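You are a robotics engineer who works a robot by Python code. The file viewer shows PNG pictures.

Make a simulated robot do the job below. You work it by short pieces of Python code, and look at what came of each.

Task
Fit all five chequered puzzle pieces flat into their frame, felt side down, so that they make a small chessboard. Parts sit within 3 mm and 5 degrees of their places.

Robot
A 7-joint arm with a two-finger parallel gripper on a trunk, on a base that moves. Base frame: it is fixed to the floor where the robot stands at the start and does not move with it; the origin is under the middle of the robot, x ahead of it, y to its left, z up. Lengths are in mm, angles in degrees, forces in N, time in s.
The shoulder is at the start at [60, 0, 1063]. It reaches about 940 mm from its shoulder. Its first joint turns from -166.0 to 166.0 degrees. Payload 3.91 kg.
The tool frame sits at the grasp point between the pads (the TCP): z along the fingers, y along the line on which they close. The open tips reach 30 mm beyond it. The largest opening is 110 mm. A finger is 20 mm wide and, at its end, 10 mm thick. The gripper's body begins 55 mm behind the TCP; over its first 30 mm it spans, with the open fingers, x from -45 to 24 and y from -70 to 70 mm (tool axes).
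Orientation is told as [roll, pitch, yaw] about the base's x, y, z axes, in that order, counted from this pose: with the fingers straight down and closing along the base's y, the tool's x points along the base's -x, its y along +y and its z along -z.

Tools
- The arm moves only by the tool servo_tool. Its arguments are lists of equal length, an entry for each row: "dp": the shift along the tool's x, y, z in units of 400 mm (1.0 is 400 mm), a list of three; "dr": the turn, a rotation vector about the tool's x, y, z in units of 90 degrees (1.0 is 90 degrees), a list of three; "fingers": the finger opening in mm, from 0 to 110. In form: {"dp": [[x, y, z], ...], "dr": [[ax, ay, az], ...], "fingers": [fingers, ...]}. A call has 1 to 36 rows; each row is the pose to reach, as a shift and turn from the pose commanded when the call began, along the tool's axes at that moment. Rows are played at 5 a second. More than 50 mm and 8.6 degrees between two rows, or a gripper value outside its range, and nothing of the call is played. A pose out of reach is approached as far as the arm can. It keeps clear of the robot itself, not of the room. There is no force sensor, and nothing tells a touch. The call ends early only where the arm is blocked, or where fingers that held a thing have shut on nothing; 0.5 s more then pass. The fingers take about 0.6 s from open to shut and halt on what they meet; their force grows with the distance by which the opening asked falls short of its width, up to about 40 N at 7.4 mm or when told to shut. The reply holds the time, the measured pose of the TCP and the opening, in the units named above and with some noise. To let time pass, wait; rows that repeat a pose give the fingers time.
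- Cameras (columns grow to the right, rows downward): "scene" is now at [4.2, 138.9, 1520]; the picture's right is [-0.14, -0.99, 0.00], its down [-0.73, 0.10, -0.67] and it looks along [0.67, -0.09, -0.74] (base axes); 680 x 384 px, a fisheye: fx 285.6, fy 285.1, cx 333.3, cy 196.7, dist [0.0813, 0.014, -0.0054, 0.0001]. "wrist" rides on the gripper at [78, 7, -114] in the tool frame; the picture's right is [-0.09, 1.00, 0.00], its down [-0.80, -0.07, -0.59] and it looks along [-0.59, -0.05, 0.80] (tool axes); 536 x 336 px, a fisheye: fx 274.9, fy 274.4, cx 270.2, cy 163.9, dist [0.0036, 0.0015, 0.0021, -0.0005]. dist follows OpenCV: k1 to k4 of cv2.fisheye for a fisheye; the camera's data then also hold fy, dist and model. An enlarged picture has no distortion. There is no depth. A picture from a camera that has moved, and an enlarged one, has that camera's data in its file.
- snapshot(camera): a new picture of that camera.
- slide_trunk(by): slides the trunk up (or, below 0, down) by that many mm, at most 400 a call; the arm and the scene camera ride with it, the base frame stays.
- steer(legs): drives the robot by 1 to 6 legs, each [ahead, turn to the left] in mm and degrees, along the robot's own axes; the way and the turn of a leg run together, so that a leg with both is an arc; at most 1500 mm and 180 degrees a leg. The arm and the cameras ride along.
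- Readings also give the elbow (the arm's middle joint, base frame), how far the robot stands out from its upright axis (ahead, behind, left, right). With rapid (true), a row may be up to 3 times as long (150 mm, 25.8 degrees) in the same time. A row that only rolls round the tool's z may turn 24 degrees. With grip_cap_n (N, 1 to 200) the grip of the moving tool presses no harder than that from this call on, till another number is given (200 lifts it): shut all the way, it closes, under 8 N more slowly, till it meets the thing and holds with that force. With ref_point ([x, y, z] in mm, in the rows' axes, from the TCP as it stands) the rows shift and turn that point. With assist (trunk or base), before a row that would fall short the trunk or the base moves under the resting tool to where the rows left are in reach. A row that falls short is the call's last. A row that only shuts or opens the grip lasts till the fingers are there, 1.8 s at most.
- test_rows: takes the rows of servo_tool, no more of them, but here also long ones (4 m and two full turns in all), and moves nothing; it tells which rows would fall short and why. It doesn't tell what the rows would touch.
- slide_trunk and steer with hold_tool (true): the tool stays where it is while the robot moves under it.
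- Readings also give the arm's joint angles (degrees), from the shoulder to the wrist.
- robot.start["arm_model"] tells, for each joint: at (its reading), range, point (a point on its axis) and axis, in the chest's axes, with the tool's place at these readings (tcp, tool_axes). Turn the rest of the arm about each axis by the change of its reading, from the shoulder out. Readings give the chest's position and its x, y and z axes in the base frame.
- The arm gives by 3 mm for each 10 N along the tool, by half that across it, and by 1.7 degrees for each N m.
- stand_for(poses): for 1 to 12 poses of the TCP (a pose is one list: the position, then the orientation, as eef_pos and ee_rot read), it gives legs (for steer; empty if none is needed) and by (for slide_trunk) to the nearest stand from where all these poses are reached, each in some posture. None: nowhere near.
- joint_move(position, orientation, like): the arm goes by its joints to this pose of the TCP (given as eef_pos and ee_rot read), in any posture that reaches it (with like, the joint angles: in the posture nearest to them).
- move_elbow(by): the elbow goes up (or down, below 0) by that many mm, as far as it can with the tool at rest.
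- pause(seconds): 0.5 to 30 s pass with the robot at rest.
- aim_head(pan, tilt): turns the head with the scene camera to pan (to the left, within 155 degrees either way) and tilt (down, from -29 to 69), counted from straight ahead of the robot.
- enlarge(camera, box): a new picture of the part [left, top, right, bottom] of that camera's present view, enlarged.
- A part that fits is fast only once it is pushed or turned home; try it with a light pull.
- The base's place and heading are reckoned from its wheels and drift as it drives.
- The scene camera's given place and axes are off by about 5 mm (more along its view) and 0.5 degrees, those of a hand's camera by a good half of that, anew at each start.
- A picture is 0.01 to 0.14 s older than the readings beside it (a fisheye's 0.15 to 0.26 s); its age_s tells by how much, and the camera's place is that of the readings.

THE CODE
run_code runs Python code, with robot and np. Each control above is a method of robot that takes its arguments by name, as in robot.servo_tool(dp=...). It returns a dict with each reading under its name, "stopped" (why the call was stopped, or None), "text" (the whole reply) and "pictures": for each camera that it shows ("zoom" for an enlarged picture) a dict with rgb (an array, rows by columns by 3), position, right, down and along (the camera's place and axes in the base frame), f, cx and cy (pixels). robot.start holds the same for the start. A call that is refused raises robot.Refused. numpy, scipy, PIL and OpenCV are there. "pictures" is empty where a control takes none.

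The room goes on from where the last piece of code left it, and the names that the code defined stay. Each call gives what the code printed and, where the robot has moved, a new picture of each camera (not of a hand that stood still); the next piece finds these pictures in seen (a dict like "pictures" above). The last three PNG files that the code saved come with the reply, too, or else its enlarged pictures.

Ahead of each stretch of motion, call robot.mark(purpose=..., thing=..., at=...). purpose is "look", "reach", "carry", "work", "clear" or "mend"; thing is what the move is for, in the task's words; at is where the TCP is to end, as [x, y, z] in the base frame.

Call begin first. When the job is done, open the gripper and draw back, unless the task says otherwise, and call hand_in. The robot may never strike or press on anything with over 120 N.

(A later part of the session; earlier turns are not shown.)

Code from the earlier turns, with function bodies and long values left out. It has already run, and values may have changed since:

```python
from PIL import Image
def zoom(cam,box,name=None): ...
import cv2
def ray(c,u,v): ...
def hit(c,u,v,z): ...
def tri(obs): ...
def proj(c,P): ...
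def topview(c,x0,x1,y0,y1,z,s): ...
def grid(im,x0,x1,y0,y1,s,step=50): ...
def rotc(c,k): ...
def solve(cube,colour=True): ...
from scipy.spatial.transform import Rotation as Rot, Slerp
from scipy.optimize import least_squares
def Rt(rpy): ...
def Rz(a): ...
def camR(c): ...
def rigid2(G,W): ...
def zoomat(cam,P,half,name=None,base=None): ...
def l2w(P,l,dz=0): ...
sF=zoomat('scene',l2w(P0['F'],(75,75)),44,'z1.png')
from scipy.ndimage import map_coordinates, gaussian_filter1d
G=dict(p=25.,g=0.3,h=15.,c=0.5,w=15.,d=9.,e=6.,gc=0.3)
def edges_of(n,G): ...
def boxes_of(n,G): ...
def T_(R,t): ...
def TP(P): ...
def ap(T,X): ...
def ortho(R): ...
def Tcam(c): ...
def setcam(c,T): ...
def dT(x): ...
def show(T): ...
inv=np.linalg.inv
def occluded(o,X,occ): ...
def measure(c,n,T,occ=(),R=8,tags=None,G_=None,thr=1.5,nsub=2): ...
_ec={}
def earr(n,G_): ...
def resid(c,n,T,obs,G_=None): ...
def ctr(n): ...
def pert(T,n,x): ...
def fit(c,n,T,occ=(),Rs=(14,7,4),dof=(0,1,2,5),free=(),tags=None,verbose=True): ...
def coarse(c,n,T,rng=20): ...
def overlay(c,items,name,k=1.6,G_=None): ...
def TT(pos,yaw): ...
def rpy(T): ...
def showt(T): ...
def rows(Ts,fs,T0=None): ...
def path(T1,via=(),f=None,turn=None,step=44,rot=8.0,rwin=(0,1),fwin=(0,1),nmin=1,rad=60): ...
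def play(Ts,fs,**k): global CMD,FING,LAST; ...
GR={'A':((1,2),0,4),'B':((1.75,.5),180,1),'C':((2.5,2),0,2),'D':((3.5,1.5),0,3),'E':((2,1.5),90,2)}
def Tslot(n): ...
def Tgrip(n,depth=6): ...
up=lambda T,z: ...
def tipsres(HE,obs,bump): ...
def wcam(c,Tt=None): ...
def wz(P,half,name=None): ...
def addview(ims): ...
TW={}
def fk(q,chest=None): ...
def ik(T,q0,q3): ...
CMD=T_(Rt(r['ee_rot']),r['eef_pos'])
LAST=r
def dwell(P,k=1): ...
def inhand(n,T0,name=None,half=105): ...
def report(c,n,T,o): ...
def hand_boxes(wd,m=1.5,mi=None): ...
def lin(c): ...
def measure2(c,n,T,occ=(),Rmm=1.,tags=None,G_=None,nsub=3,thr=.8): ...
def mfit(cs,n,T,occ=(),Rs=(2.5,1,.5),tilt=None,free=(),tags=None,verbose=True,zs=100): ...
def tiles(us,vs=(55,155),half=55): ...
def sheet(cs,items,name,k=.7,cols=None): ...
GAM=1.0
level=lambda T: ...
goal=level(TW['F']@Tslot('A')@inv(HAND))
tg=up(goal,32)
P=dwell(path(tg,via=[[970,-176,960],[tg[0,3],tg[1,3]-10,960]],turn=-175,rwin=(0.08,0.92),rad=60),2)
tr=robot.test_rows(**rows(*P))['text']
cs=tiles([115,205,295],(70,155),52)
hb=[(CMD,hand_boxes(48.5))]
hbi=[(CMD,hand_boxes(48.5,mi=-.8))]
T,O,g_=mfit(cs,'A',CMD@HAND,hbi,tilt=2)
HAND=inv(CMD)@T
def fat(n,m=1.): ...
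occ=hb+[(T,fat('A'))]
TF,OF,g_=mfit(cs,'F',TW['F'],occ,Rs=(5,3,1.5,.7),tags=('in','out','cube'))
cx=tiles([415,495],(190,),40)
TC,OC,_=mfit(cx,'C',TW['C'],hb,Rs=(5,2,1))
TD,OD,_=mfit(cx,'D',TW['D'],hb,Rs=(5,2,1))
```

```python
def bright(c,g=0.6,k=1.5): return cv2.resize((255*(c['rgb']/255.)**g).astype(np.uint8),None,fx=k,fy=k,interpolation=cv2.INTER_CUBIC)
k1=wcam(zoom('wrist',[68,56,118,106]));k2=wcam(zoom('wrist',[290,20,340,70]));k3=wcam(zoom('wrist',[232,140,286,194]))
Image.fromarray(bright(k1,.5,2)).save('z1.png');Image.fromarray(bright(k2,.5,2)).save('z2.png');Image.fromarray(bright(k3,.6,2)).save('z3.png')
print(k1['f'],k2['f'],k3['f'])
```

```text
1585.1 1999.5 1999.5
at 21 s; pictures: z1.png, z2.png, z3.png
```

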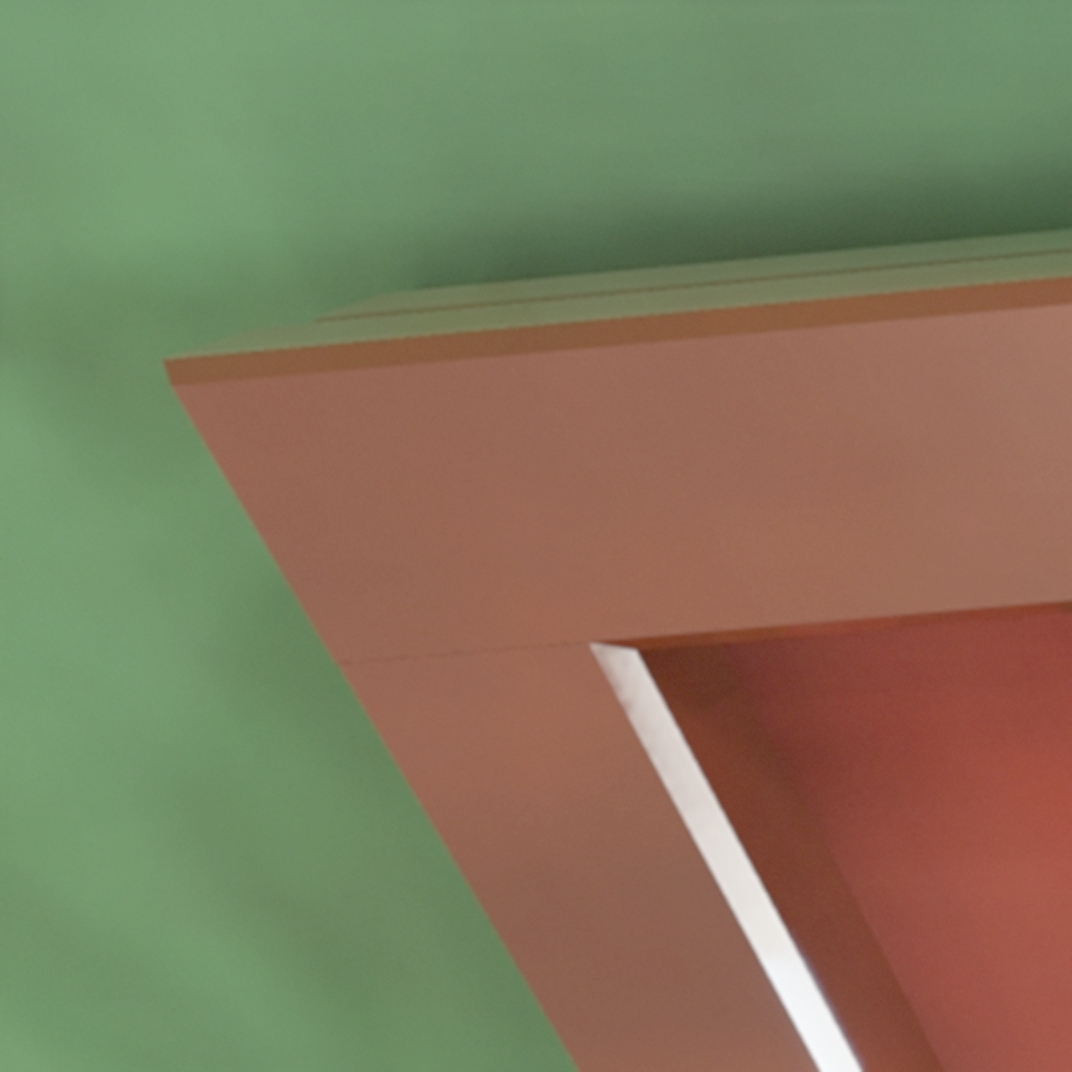

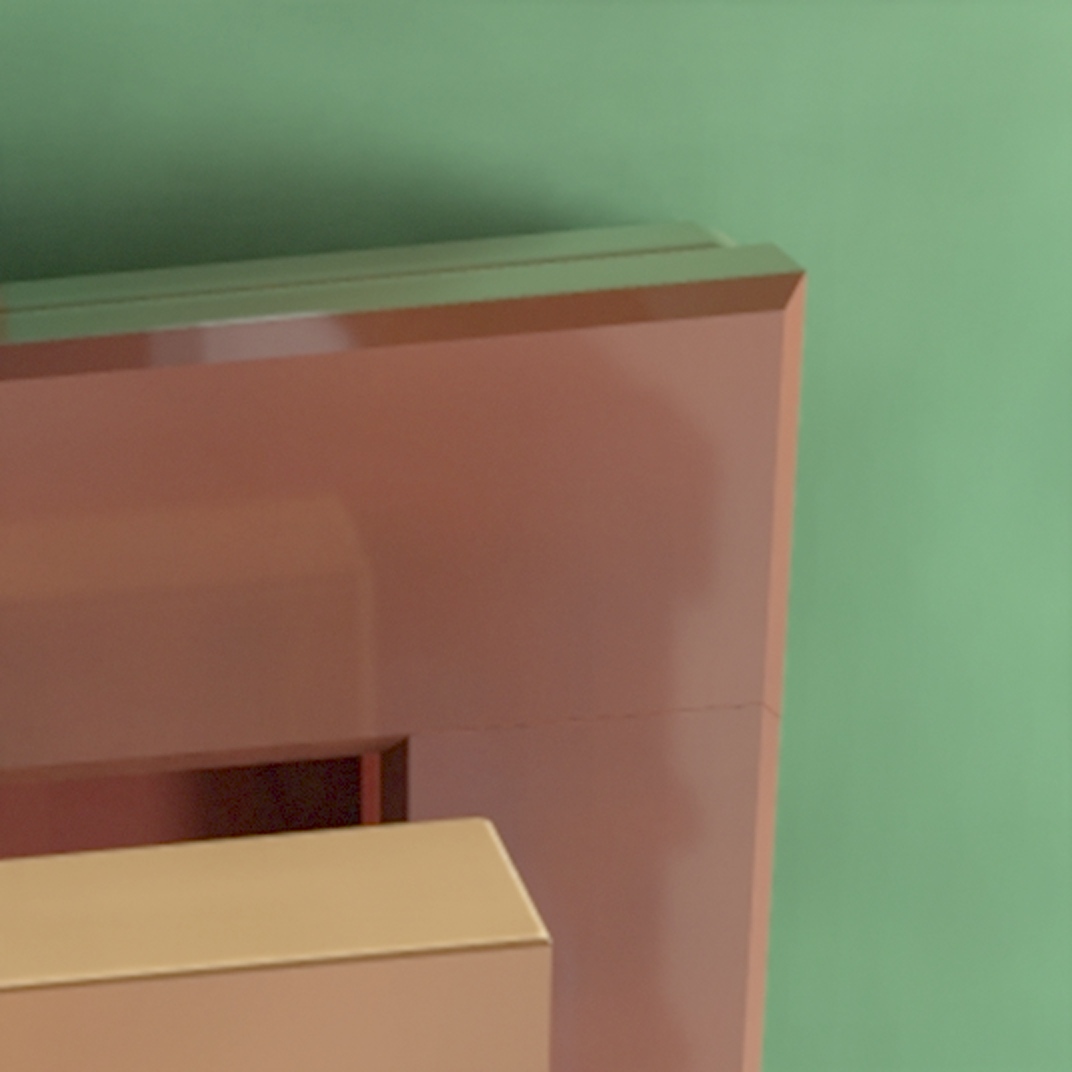

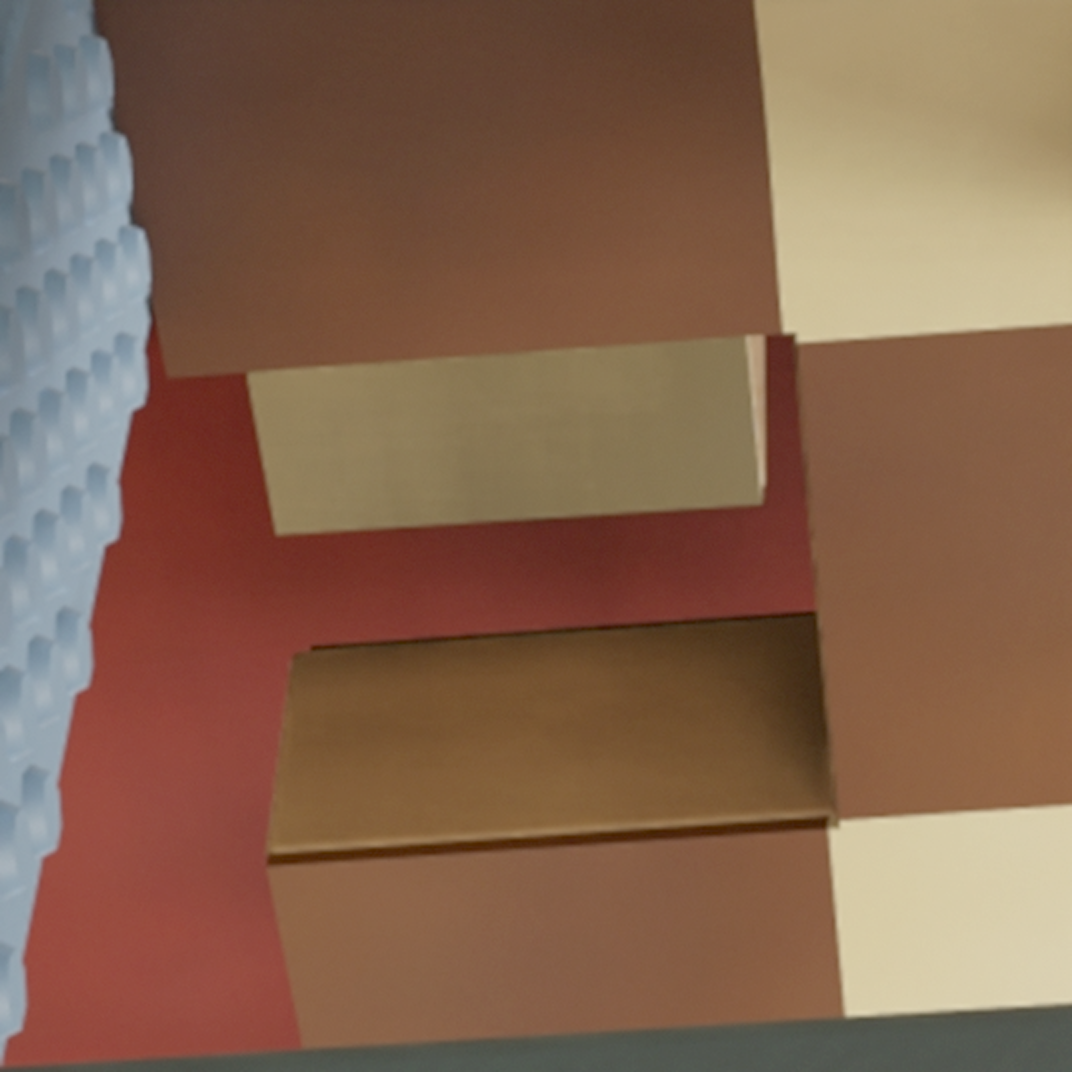

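```python
def frame_pts(x):
    c,k,W,ko,d,e,kz=x
    return [(k1,(589,642),(-c-k,150+c+k,0)),(k1,(637,650),(-c,150+c,-kz)),(k1,(163,360),(-W,150+W,-ko)),
    (k2,(805,271),(150+W,150+W,-ko)),(k2,(784,309),(150+W-ko,150+W-ko,0)),(k2,(409,736),(150+c+k,150+c+k,0)),(k2,(380,753),(150+c,150+c,-kz)),
    (k3,(276,536),(100.3,75.3,e)),(k3,(762,505),(124.7,75.3,e))],[(k1,(820,1071),(-c-k,0)),(k1,(862,1071),(-c,-kz)),(k1,(945,1071),(-c,-d)),(k1,(722,645),(-c,-d)),(k1,(579,1071),(-W,-ko)),(k2,(362,790),(150+c,-d)),(k2,(762,1071),(150+W,-ko))]
def f(x):
    T=pert(TF,'F',x[:6]);P,L=frame_pts(x[6:]);out=[]
    for c,uv,X in P: out+=list(proj(c,ap(T,X))-(np.array(uv)/2-.25))
    for c,uv,(u,z) in L:
        a,b=proj(c,ap(T,[(u,100,z),(u,150,z)]));d=(b-a)/np.linalg.norm(b-a);q=np.array(uv)/2-.25-a;out.append(q[0]*d[1]-q[1]*d[0])
    return np.r_[np.array(out)/.6,x[3:5]/.25]
s=least_squares(f,np.r_[np.zeros(6),.5,1.2,15.5,1.2,8,8,1.2]);print(show(pert(TF,'F',s.x[:6])),s.x[6:],np.sqrt(np.diag(inv(s.jac.T@s.jac))),s.fun)
TF1=pert(TF,'F',s.x[:6])
```

```text
[600.43  35.46 796.59  -0.26  -0.37 -63.98] [ 0.44  1.   16.21  1.02  7.67  7.65  1.52] [0.19 0.03 0.34 0.11 0.11 0.03 0.11 0.03 0.14 0.04 0.09 0.2  0.08] [ 1.24 -0.45  0.26 -0.02 -1.6   1.52  1.77  1.08 -0.89  0.85 -0.36 -2.14 -1.02 -0.26 -2.41 -0.17  1.19 -0.22  1.62 -0.62 -1.28  1.33 -0.48  0.75  0.4  -1.77
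  0.3 ]
at 21 s; pictures: none, as the robot has not moved
```

```python
_eo=edges_of;_bo=boxes_of
G.update(c=.4,k=1.,kz=1.5,w=15.8,ko=1.,d=8.,e=8.)
def edges_of(n,G):
    if n!='F': return _eo(n,G)
    p,c,w,d=G['p'],G['c'],G['w'],G['d'];E=[]
    for off,z,tag in [(c+G['k'],0,'in'),(c,-G['kz'],'in2'),(c+w-G['ko'],0,'out'),(c+w,-G['ko'],'out2'),(c,-d,'floor')]:
        for i in range(6):
            a,b=i*p,(i+1)*p
            E+=[((a,-off,z),(b,-off,z),tag,(0,-1)),((a,6*p+off,z),(b,6*p+off,z),tag,(0,1)),((-off,a,z),(-off,b,z),tag,(-1,0)),((6*p+off,a,z),(6*p+off,b,z),tag,(1,0))]
    return E+_eo('F',G)[-8:]
def boxes_of(n,G):
    if n!='F': return _bo(n,G)
    B=_bo('F',G);p=G['p'];c=G['c']+G['k'];W=G['c']+G['w']-G['ko'];L=6*p
    return [(a,(b[0],b[1],-G['kz'])) for a,b in B[:4]]+[B[4]]+[((-W,-W,-2),(-c,L+W,0)),((L+c,-W,-2),(L+W,L+W,0)),((-c,-W,-2),(L+c,-c,0)),((-c,L+c,-2),(L+c,L+W,0))]
_ec.clear()
def measure2(c,n,T,occ=(),Rmm=1.,tags=None,G_=None,nsub=3,thr=.8):
    G_=G_ or G
    im=c['rgb'].astype(float);H,W=im.shape[:2];obs=[];occ=list(occ)+[(T,boxes_of(n,G_))];o=np.array(c['position']);cl=ap(inv(T),o)
    for i,(a,b,tag,nr) in enumerate(edges_of(n,G_)):
        if tags and tag not in tags: continue
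        a=np.array(a,float);b=np.array(b,float);m=(a+b)/2;M=ap(T,m)
        if (M-o)@c['along']<20: continue
        u=proj(c,M)
        if min(u)<-200 or max(u)>W+200: continue
        fc=(cl-m)[:2]@nr/(cl-m)[2]
        if tag in('in','in2','floor'): fc=-fc
        if tag in('top','bot','cube','cubeb','floor') and -0.01<fc<0.09: continue
        if tag in('in','in2') and -0.7<fc<-0.35: continue
        if tag in('out','out2') and -1<fc<-0.5: continue
        w={'int':1,'top':.25 if fc>0 else 1,'cube':.25 if fc>0 else 1,'bot':.3,'cubeb':.05,'in':.6,'in2':.6,'out':.6,'out2':.6,'floor':.1}[tag]
        ts=np.linspace(.1,.9,nsub+1)
        for t0,t1 in zip(ts[:-1],ts[1:]):
            Xl=a+np.linspace(t0,t1,20)[:,None]*(b-a);X=ap(T,Xl);uv=proj(c,X)
            d=uv[-1]-uv[0];d/=np.linalg.norm(d);nn=np.array([-d[1],d[0]])
            k=abs((proj(c,ap(T,Xl[10]+[*nr,0]))-uv[10])@nn);R=max(2.5,Rmm*k)
            mg=(R+4)*np.abs(nn)+1
            if (uv.min(0)<mg).any() or (uv.max(0)>np.array([W,H])-1-mg).any(): continue
            if occluded(o,X[[0,10,19]],occ).any(): continue
            s=np.arange(-R-4,R+4.01,0.25)
            Q=uv[:,None,:]+s[None,:,None]*nn
            pr=np.stack([map_coordinates(im[...,j],[Q[...,1],Q[...,0]],order=1).mean(0) for j in range(3)],1)
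            gr=np.linalg.norm(gaussian_filter1d(pr,4,axis=0,order=1,mode='nearest'),axis=1)*4
            pk=[j for j in range(16,len(s)-16) if gr[j]>=gr[j-1] and gr[j]>gr[j+1] and gr[j]>thr]
            if not pk: continue
            j=max(pk,key=lambda j:gr[j]*np.exp(-.5*(s[j]/(.6*R))**2))
            off=s[j]+.25*.5*(gr[j-1]-gr[j+1])/(gr[j-1]-2*gr[j]+gr[j+1])
            obs.append((i,*(uv.mean(0)+off*nn),w/k*min(1,k/5)*min(1,gr[j]/3)))
    return np.array(obs).reshape(-1,4)
cs2=cs+[k1,k2,k3]
occ=hb+[(CMD@HAND,fat('A',.4))]
TF,OF,g_=mfit(cs2,'F',TF1,occ,Rs=(.6,.4),tilt=1,free=('w','k','kz','ko','e','d'))
sheet(cs2,[('F',TF,OF)],'z1.png',.75,3)
def err(n,Tp,Tf):
    D=inv(Tf)@Tp@inv(Tslot(n));m=ap(Tslot(n),ctr(n))
    return np.r_[ap(D,m)-m,show(D)[3:]]
print('err',err('A',CMD@HAND,TF))
T_s,o_,g_s=mfit([sF],'F',TP([607,39.5,794.5,-63.35]),Rs=(3,1.5,.8),tilt=1,free=('w','e','gc'),tags=('out2','cube'))
```

```text
F [600.43  35.64 796.     0.12   0.09 -64.09] n 168 med 0.007 {'w': 15.91, 'k': 1.07, 'kz': 1.66, 'ko': 1.03, 'e': 8.34, 'd': 7.92} sd [0.07 0.04 0.22 0.15 0.06 0.04]
err [ 2.21  3.91 27.84 -0.09  0.09  0.3 ]
F [606.6   39.63 795.15  -0.16   0.01 -63.36] n 48 med 0.002 {'w': 14.75, 'e': 7.45, 'gc': 0.28} sd [11.64  3.76 18.23  0.67  0.4   0.18]
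at 21 s; pictures: z1.png
```

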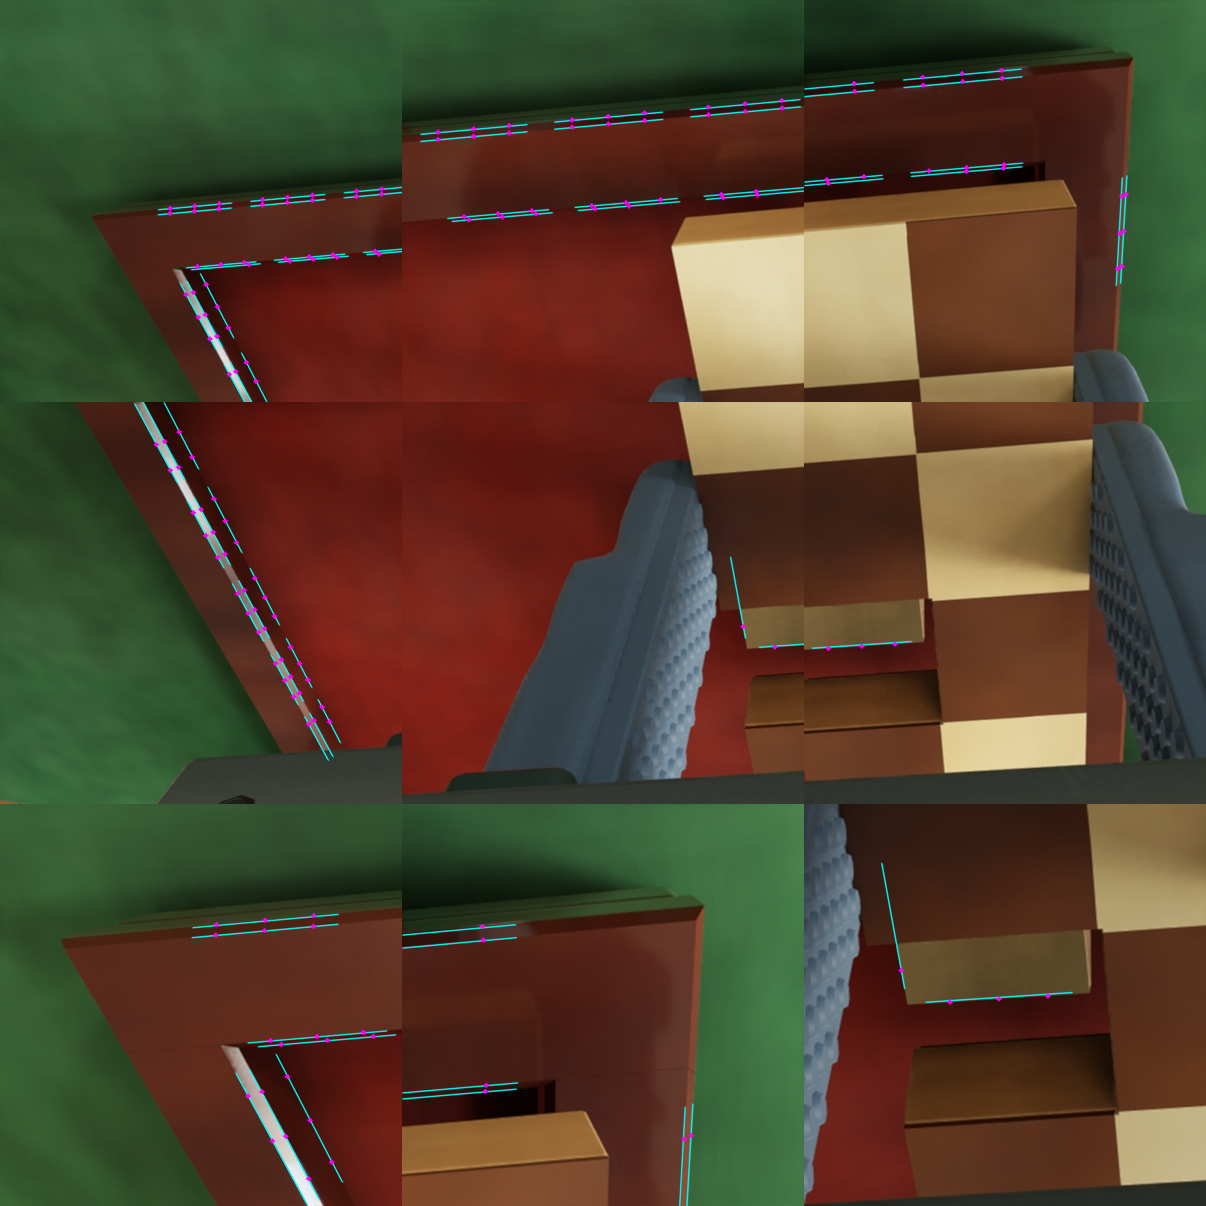

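```python
G.update(w=15.9,k=1.05,kz=1.65,ko=1.0)
TW['F']=TF
def goal_for(n,dz,off=(0,0,0)):
    m=ap(Tslot(n),ctr(n));D=T_(np.eye(3),m+[off[0],off[1],dz])@T_(Rz(off[2]),[0,0,0])@T_(np.eye(3),-m)
    want=TW['F']@D@Tslot(n);Tt=level(want@inv(HAND))
    q=ctr(n)+[0,0,-15];Tt[:3,3]+=ap(want,q)-ap(Tt@HAND,q)
    return Tt
PLACED={}
def look(n,us,vs=(70,155),half=52,name='z1.png',held=True,Rs=(2,1,.45),k=.8,wd=None):
    global HAND,CS
    wd=wd or LAST['grip_width']
    CS=cs=tiles(us,vs,half);hb=[(CMD,hand_boxes(wd))];items=[]
    if held:
        T,O,_=mfit(cs,n,CMD@HAND,[(CMD,hand_boxes(wd,mi=-.8))]+[(TW['F']@t,boxes_of(m,G)) for m,t in PLACED.items()]+[(TW['F'],boxes_of('F',G))],tilt=1,Rs=(1.5,.5));HAND=inv(CMD)@T;items.append((n,T,O))
        print('  in hand',show(HAND@Tgrip(n,0)));hb.append((T,fat(n,.5)))
    pl=lambda ex:[(TW['F']@t,fat(m,.1)) for m,t in PLACED.items() if m!=ex]
    TF,OF,_=mfit(cs,'F',TW['F'],hb+pl(None),Rs=Rs,tilt=.15);items.append(('F',TF,OF));TW['F']=TF
    out={}
    for m,t in PLACED.items():
        Tm,Om,_=mfit(cs,m,TF@t,hb+pl(m)+[(TF,boxes_of('F',G))],Rs=(1.5,.7,.35),zs=.5,tags=('int','top'))
        if Tm is not None: items.append((m,Tm,Om));print('  placed',m,err(m,Tm,TF));out[m]=Tm
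    if held: print('  ERR',n,err(n,T,TF))
    if name: sheet(cs,items,name,k,len(us))
    return out
r=play(*dwell(path(goal_for('A',19),step=10,nmin=2),2))
look('A',[105,200,295])
```

```text
rows 5 stopped None t 22.2 
 cmd [ 756.31  -27.77  842.47    0.      0.   -154.24] 
 got [757.4, -27.2, 842.0] [-0.3, -0.1, -154.3] grip 48.5 
 q [-34.3, 48.8, -48.3, 116.9, 57.3, 42.1, 103.0] elbow [574.1, 144.3, 1293.3] chest [250.6, -0.9, 1062.2]
A [800.94 -33.78 822.91   0.42   0.07 115.89] n 64 med 0.036 {} sd [0.05 0.04 0.1  0.16 0.12 0.05]
  in hand [  0.24  -0.15 -10.68  -0.07  -0.42  -0.12]
F [600.78  33.92 796.95   0.04  -0.11 -63.76] n 135 med 0.011 {} sd [0.03 0.05 0.06 0.06 0.06 0.02]
  ERR A [-1.03 -0.24 17.99 -0.45  0.04 -0.35]
at 22 s; pictures: scene, wrist, z1.png
```

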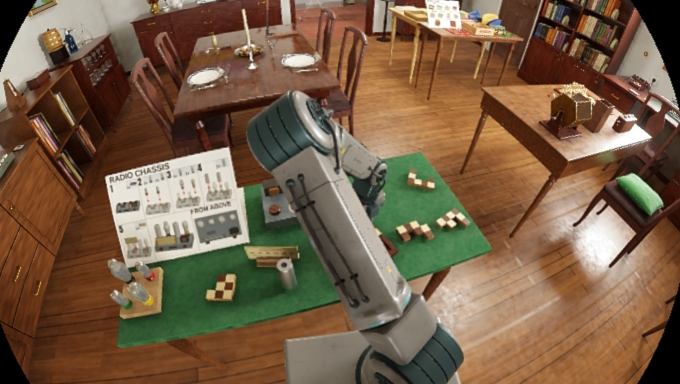

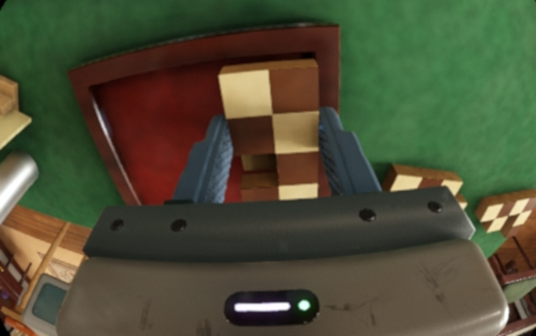

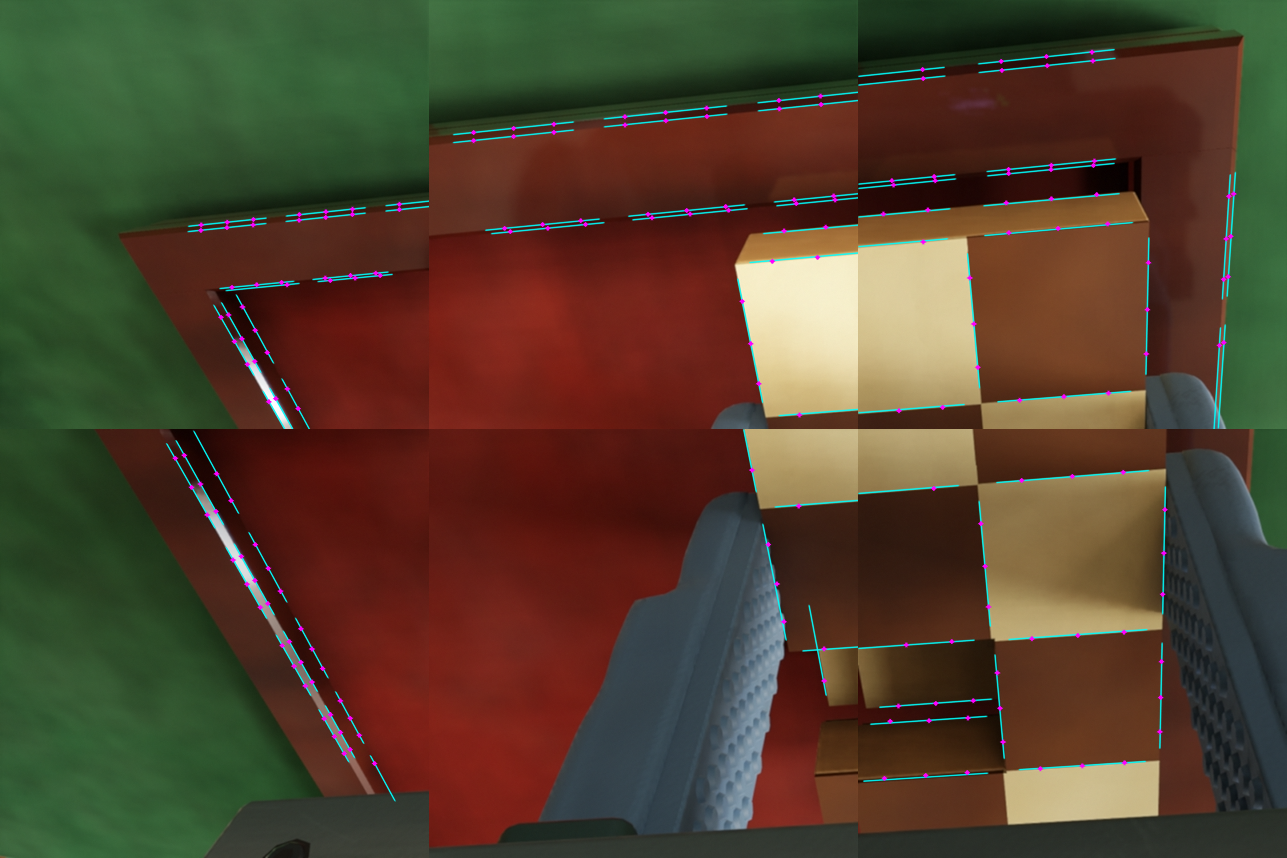

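```python
g=goal_for('A',17.3)
r=play([g]*3,[0]*3)
look('A',[105,200,295],name=None)
```

```text
rows 3 stopped None t 22.9 
 cmd [ 757.06  -28.49  841.78    0.      0.   -153.88] 
 got [756.5, -27.7, 842.0] [-0.2, -0.2, -153.8] grip 48.5 
 q [-34.2, 48.9, -48.2, 116.7, 57.2, 42.1, 102.7] elbow [577.5, 147.3, 1294.6] chest [250.5, -0.8, 1062.2]
A [801.71 -34.23 822.16   0.46  -0.05 116.24] n 64 med 0.040 {} sd [0.05 0.04 0.09 0.16 0.12 0.05]
  in hand [  0.25  -0.08 -10.69   0.05  -0.46  -0.13]
F [601.28  33.8  796.96   0.05  -0.16 -63.65] n 132 med 0.010 {} sd [0.03 0.05 0.05 0.05 0.06 0.02]
  ERR A [-0.1  -0.51 17.16 -0.51  0.21 -0.1 ]
at 23 s; pictures: scene, wrist, 124_zoom.png, 125_zoom.png, 126_zoom.png
```

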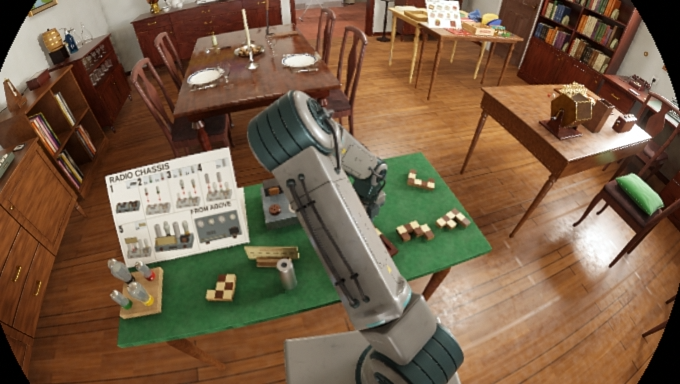

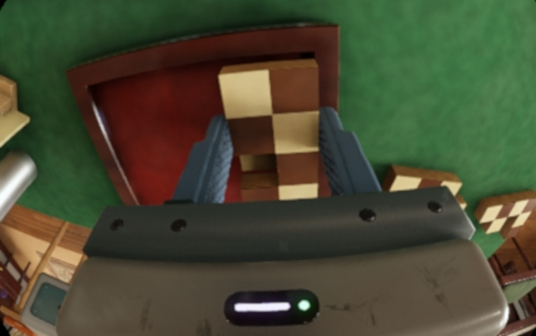

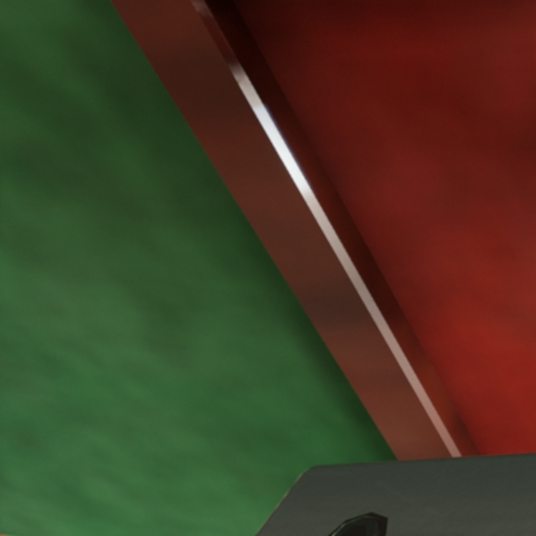

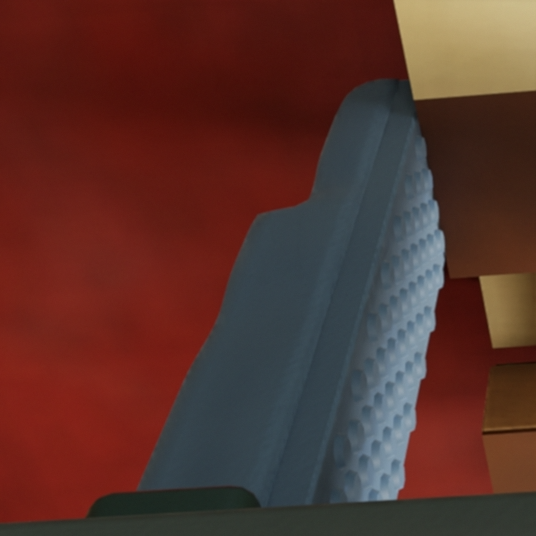

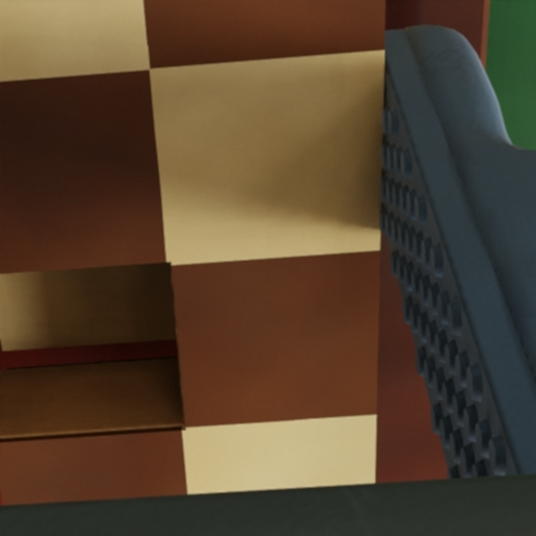

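```python
r=play([goal_for('A',z,(.05,0,0)) for z in (16.8,15.8,14.3,12.5,11,11,11)],[0]*7)
look('A',[105,200,295])
```

```text
rows 7 stopped None t 24.4 
 cmd [ 757.73  -28.38  835.62    0.      0.   -153.78] 
 got [758.7, -28.0, 836.4] [-0.2, -0.2, -153.8] grip 48.5 
 q [-33.7, 49.5, -47.5, 116.4, 57.8, 41.8, 102.3] elbow [582.9, 144.1, 1288.6] chest [250.6, -0.8, 1062.2]
A [802.37 -34.07 815.87   0.49  -0.36 116.33] n 61 med 0.034 {} sd [0.05 0.04 0.1  0.17 0.14 0.05]
  in hand [  0.25   0.1  -10.73   0.36  -0.49  -0.11]
F [600.78  34.38 796.33   0.11   0.01 -63.87] n 124 med 0.008 {} sd [0.03 0.04 0.1  0.07 0.05 0.03]
  ERR A [ 0.41  0.79 11.94 -0.6   0.35  0.19]
at 24 s; pictures: scene, wrist, z1.png
```

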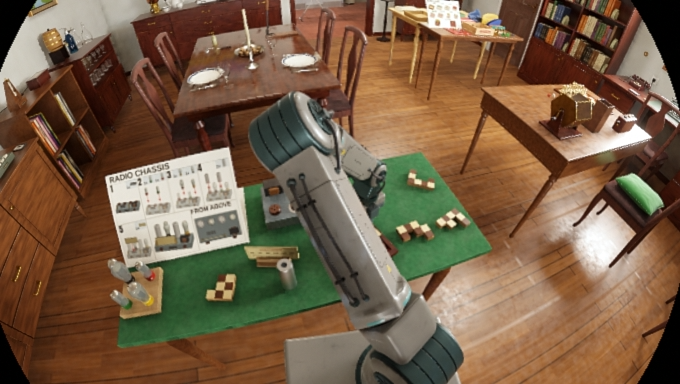

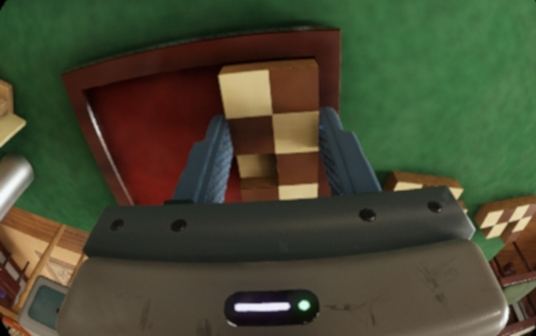

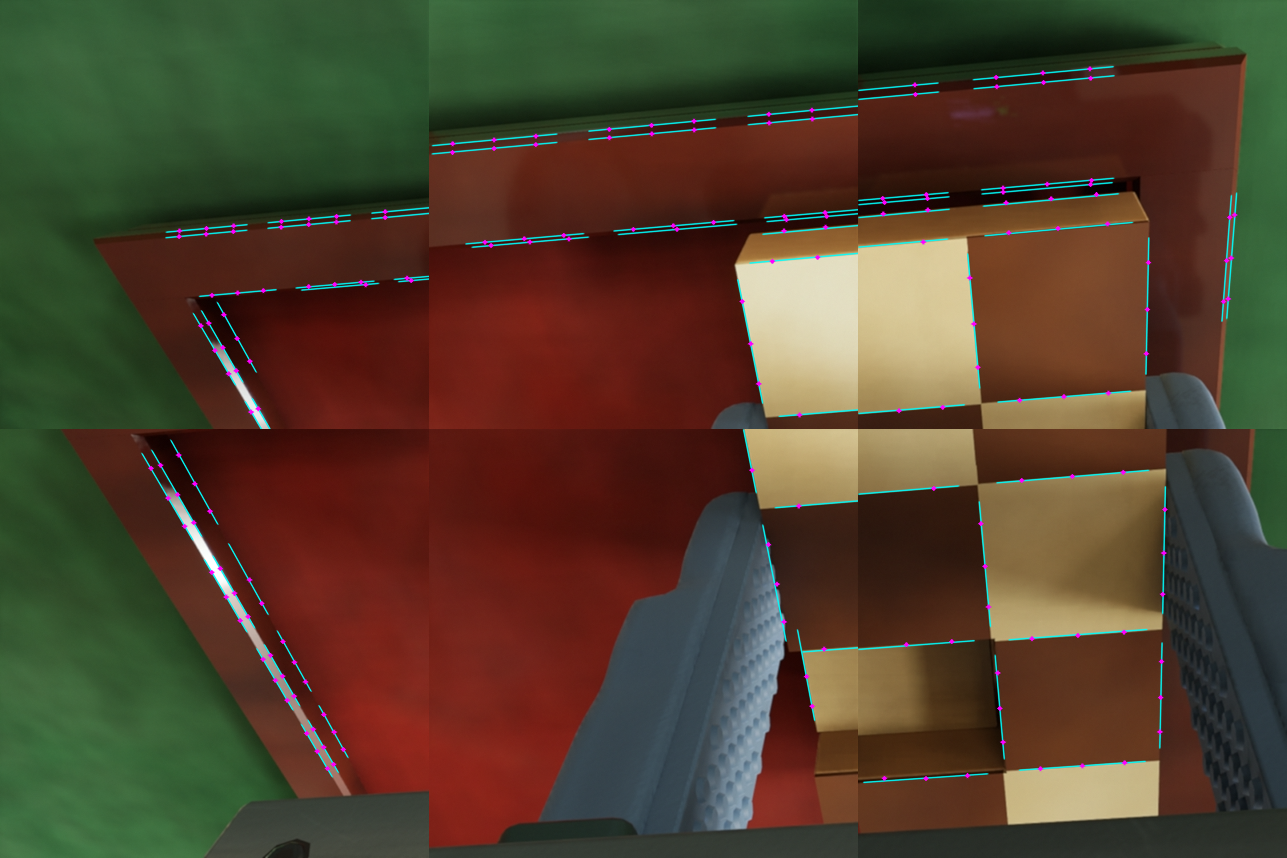

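```python
r=play([goal_for('A',z,(.12,.25,.08)) for z in (10.5,8.5,6.5,4.7,3.6,3.6,3.6)],[0]*7)
look('A',[105,200,295])
```

```text
rows 7 stopped None t 25.9 
 cmd [ 757.31  -28.37  827.28    0.      0.   -153.89] 
 got [758.1, -27.8, 828.4] [-0.1, -0.2, -153.8] grip 48.5 
 q [-33.0, 50.3, -46.5, 116.5, 58.9, 40.7, 101.5] elbow [586.2, 142.0, 1283.5] chest [250.5, -0.8, 1062.2]
A [801.92 -34.17 807.5    0.49  -0.37 116.2 ] n 54 med 0.026 {} sd [0.06 0.03 0.1  0.17 0.14 0.05]
  in hand [  0.22   0.09 -10.7    0.37  -0.49  -0.09]
F [601.22  35.19 796.65   0.01  -0.18 -63.88] n 157 med 0.015 {} sd [0.03 0.04 0.05 0.04 0.05 0.02]
  ERR A [ 0.74 -0.36  2.99 -0.49  0.55  0.08]
at 26 s; pictures: scene, wrist, z1.png
```

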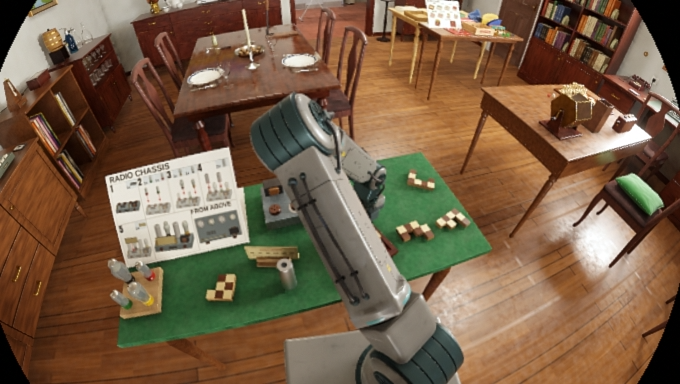

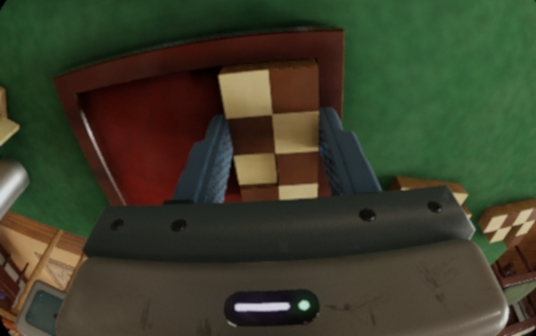

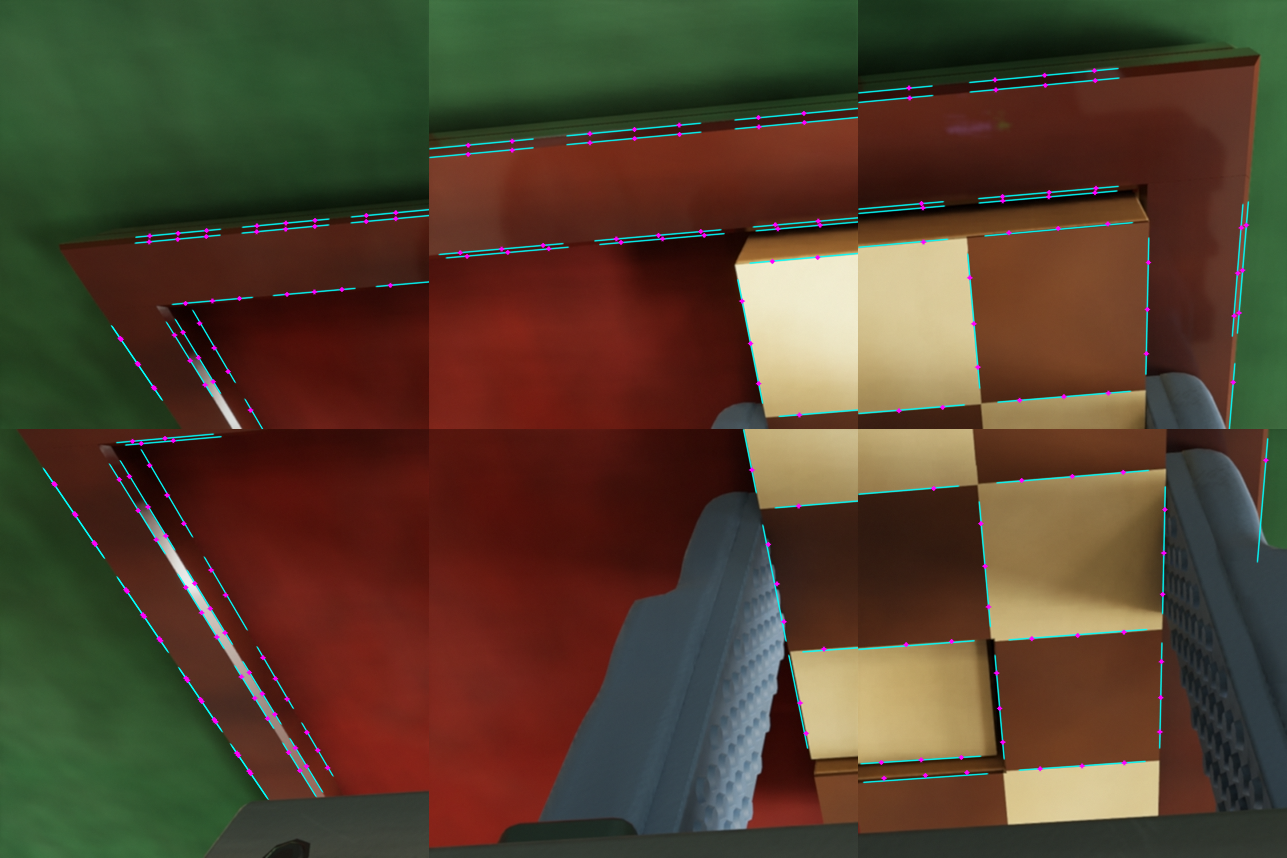

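```python
g=goal_for('A',3.0,(.6,.3,.05))
r=play([g,g],[0,0])
robot.mark(purpose='clear',thing='first chequered puzzle piece',at=g[:3,3].round().tolist())
r=play([g]*3,[58]*3)
PLACED['A']=T_(np.eye(3),[.5,.2,0])@Tslot('A')
o=look('A',[105,200,295],held=False)
PLACED['A']=inv(TW['F'])@o['A']
```

```text
rows 2 stopped None t 26.4 
 cmd [ 758.03  -28.03  827.28    0.      0.   -153.92] 
 got [758.1, -27.8, 828.4] [-0.1, -0.2, -153.8] grip 48.5 
 q [-33.0, 50.2, -46.4, 116.5, 58.9, 40.7, 101.5] elbow [586.2, 142.0, 1283.5] chest [250.5, -0.8, 1062.2]
rows 3 stopped None t 27.4 
 cmd [ 758.03  -28.03  827.28    0.      0.   -153.92] 
 got [757.5, -27.4, 828.1] [0.0, -0.1, -154.0] grip 58.5 
 q [-33.2, 50.3, -46.5, 116.5, 58.9, 40.6, 101.7] elbow [583.5, 145.9, 1285.7] chest [250.3, -0.8, 1062.2]
F [601.42  34.9  796.83  -0.02  -0.18 -63.84] n 171 med 0.012 {} sd [0.02 0.03 0.04 0.04 0.04 0.02]
A [802.01 -34.27 805.13   0.02   0.18 116.21] n 55 med 0.041 {} sd [0.05 0.03 0.09 0.   0.   0.05]
  placed A [ 0.6  -0.48 -0.13  0.   -0.    0.05]
at 27 s; pictures: scene, wrist, z1.png
```

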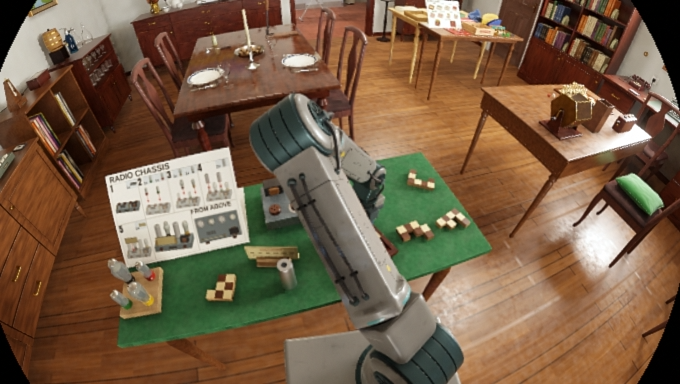

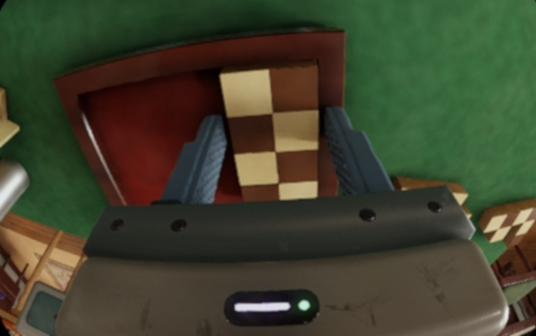

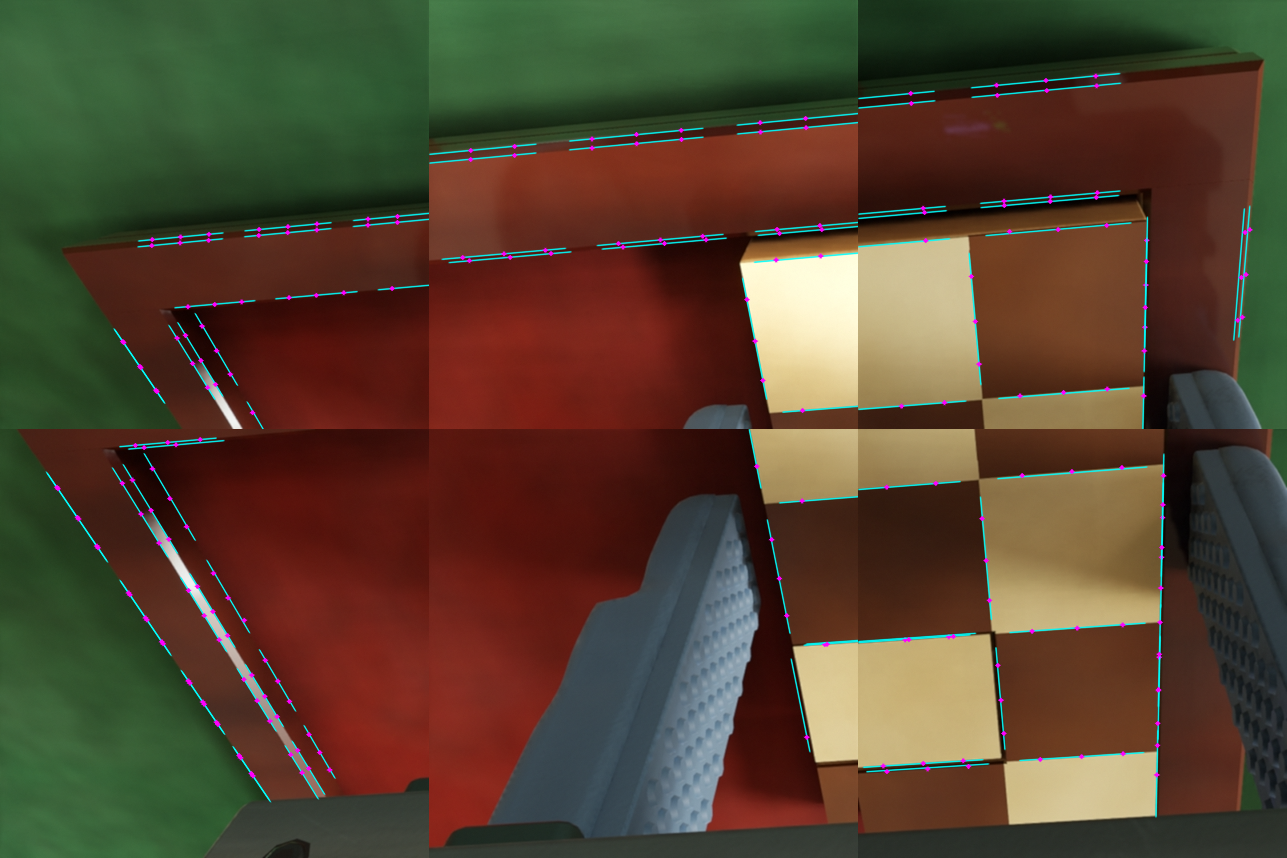

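```python
GR['B']=((1.58,.5),180,1)
TW['B']=TP([940.6,-240.1,796.0,-117.19])
tg=TW['B']@Tgrip('B',10);print(showt(tg))
P=dwell(path(tg,via=[[758,-30,885],[tg[0,3],tg[1,3],885]],f=40,turn=217,rwin=(.05,.9),fwin=(.15,.6),rad=45,rot=8.4),2)
tr=robot.test_rows(**rows(*P))['text'];print(tr,len(P[0]))
for t_ in P[0][:3]+P[0][-7:]:print(showt(t_))
def before(n,us,name='z1.png',depth=10):
    cs=tiles(us,(70,155),52);T,O,_=mfit(cs,n,TW[n],[(CMD,hand_boxes(LAST['grip_width']))],Rs=(4,1.5,.5));sheet(cs,[(n,T,O)],name,.7)
    TW[n]=T;print('  grip offset',show(inv(CMD)@T@Tgrip(n,depth)))
if tr.startswith('every'):
    robot.mark(purpose='reach',thing='second chequered puzzle piece',at=tg[:3,3].round().tolist())
    r=play(*P)
    before('B',[210,290])
```

```text
[ 933.67 -280.95  816.      0.      0.     62.81]
would fall short: row 23, 24, 25, 26, 27, 28, 29, 30, 31 (row 23: joint 7 at its end (1 is at the shoulder); short by 4.0 mm and 100.0 degrees; another posture of the arm reaches the last pose; with assist the robot looks for a place from which the rows are in reach) 31
[ 758.02  -28.62  844.73    0.      0.   -153.92]
[ 758.66  -30.23  864.44    0.      0.   -147.79]
[ 765.09  -39.9   878.4     0.      0.   -139.45]
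[ 915.99 -255.69  883.92    0.      0.     43.88]
[ 925.2  -268.85  878.7     0.      0.     52.21]
[ 932.58 -279.39  863.13    0.      0.     60.55]
[ 933.67 -280.95  833.46    0.      0.     62.81]
[ 933.67 -280.95  816.      0.      0.     62.81]
[ 933.67 -280.95  816.      0.      0.     62.81]
[ 933.67 -280.95  816.      0.      0.     62.81]
at 27 s; pictures: scene, wrist
```

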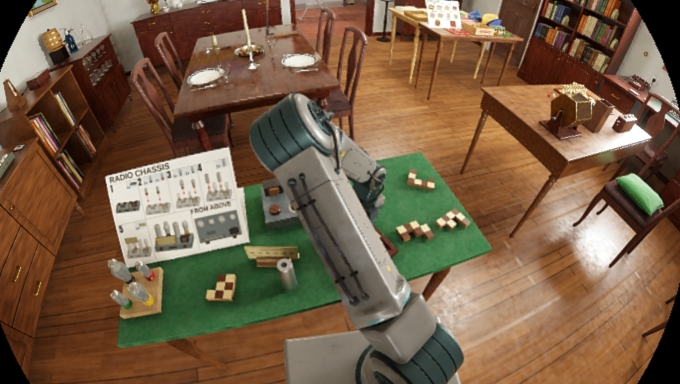

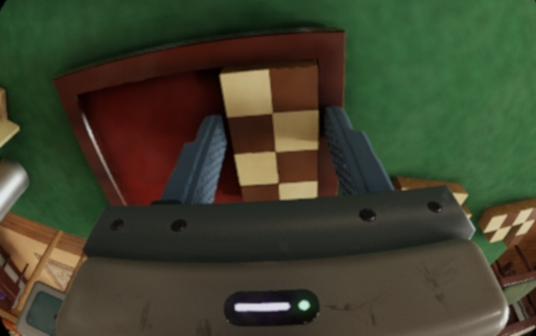

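```python
def rows(Ts,fs,T0=None):
    T0=CMD if T0 is None else T0
    D=[inv(T0)@T for T in Ts];V=[];pv=np.zeros(3)
    for d in D:
        v=Rot.from_matrix(d[:3,:3]).as_rotvec(degrees=True);a=np.linalg.norm(v)
        if a>1e-6:
            v2=v*(a-360)/a
            if np.linalg.norm(v2-pv)<np.linalg.norm(v-pv): v=v2
        V.append(v);pv=v
    return dict(dp=[(d[:3,3]/400).tolist() for d in D],dr=[(v/90).tolist() for v in V],fingers=[float(f) for f in fs])
hv=up(tg,22)
P=dwell(path(hv,via=[[758,-30,885],[tg[0,3],tg[1,3],885]],f=40,turn=217,rwin=(.055,.93),fwin=(.15,.6),rad=45,rot=8.4),2)
tr=robot.test_rows(**rows(*P))['text'];print(tr,len(P[0]))
if tr.startswith('every'):
    robot.mark(purpose='reach',thing='second chequered puzzle piece',at=tg[:3,3].round().tolist())
    r=play(*P)
    before('B',[210,290])
```

```text
every row is in reach 31
rows 31 stopped None t 33.7 
 cmd [ 933.67 -280.95  838.      0.      0.     62.81] 
 got [933.9, -279.0, 837.1] [0.1, -0.1, 62.7] grip 40.6 
 q [23.0, 65.5, -2.7, 54.9, 3.0, 59.8, -88.2] elbow [644.2, -145.5, 1188.1] chest [249.9, -0.8, 1062.6]
B [ 939.88 -240.77  797.07   -0.     -0.   -117.15] n 73 med 0.040 {} sd [0.03 0.04 0.09 0.   0.   0.03]
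  grip offset [ 0.92  0.3  20.93 -0.    0.   -0.04]
at 34 s; pictures: scene, wrist, z1.png
```

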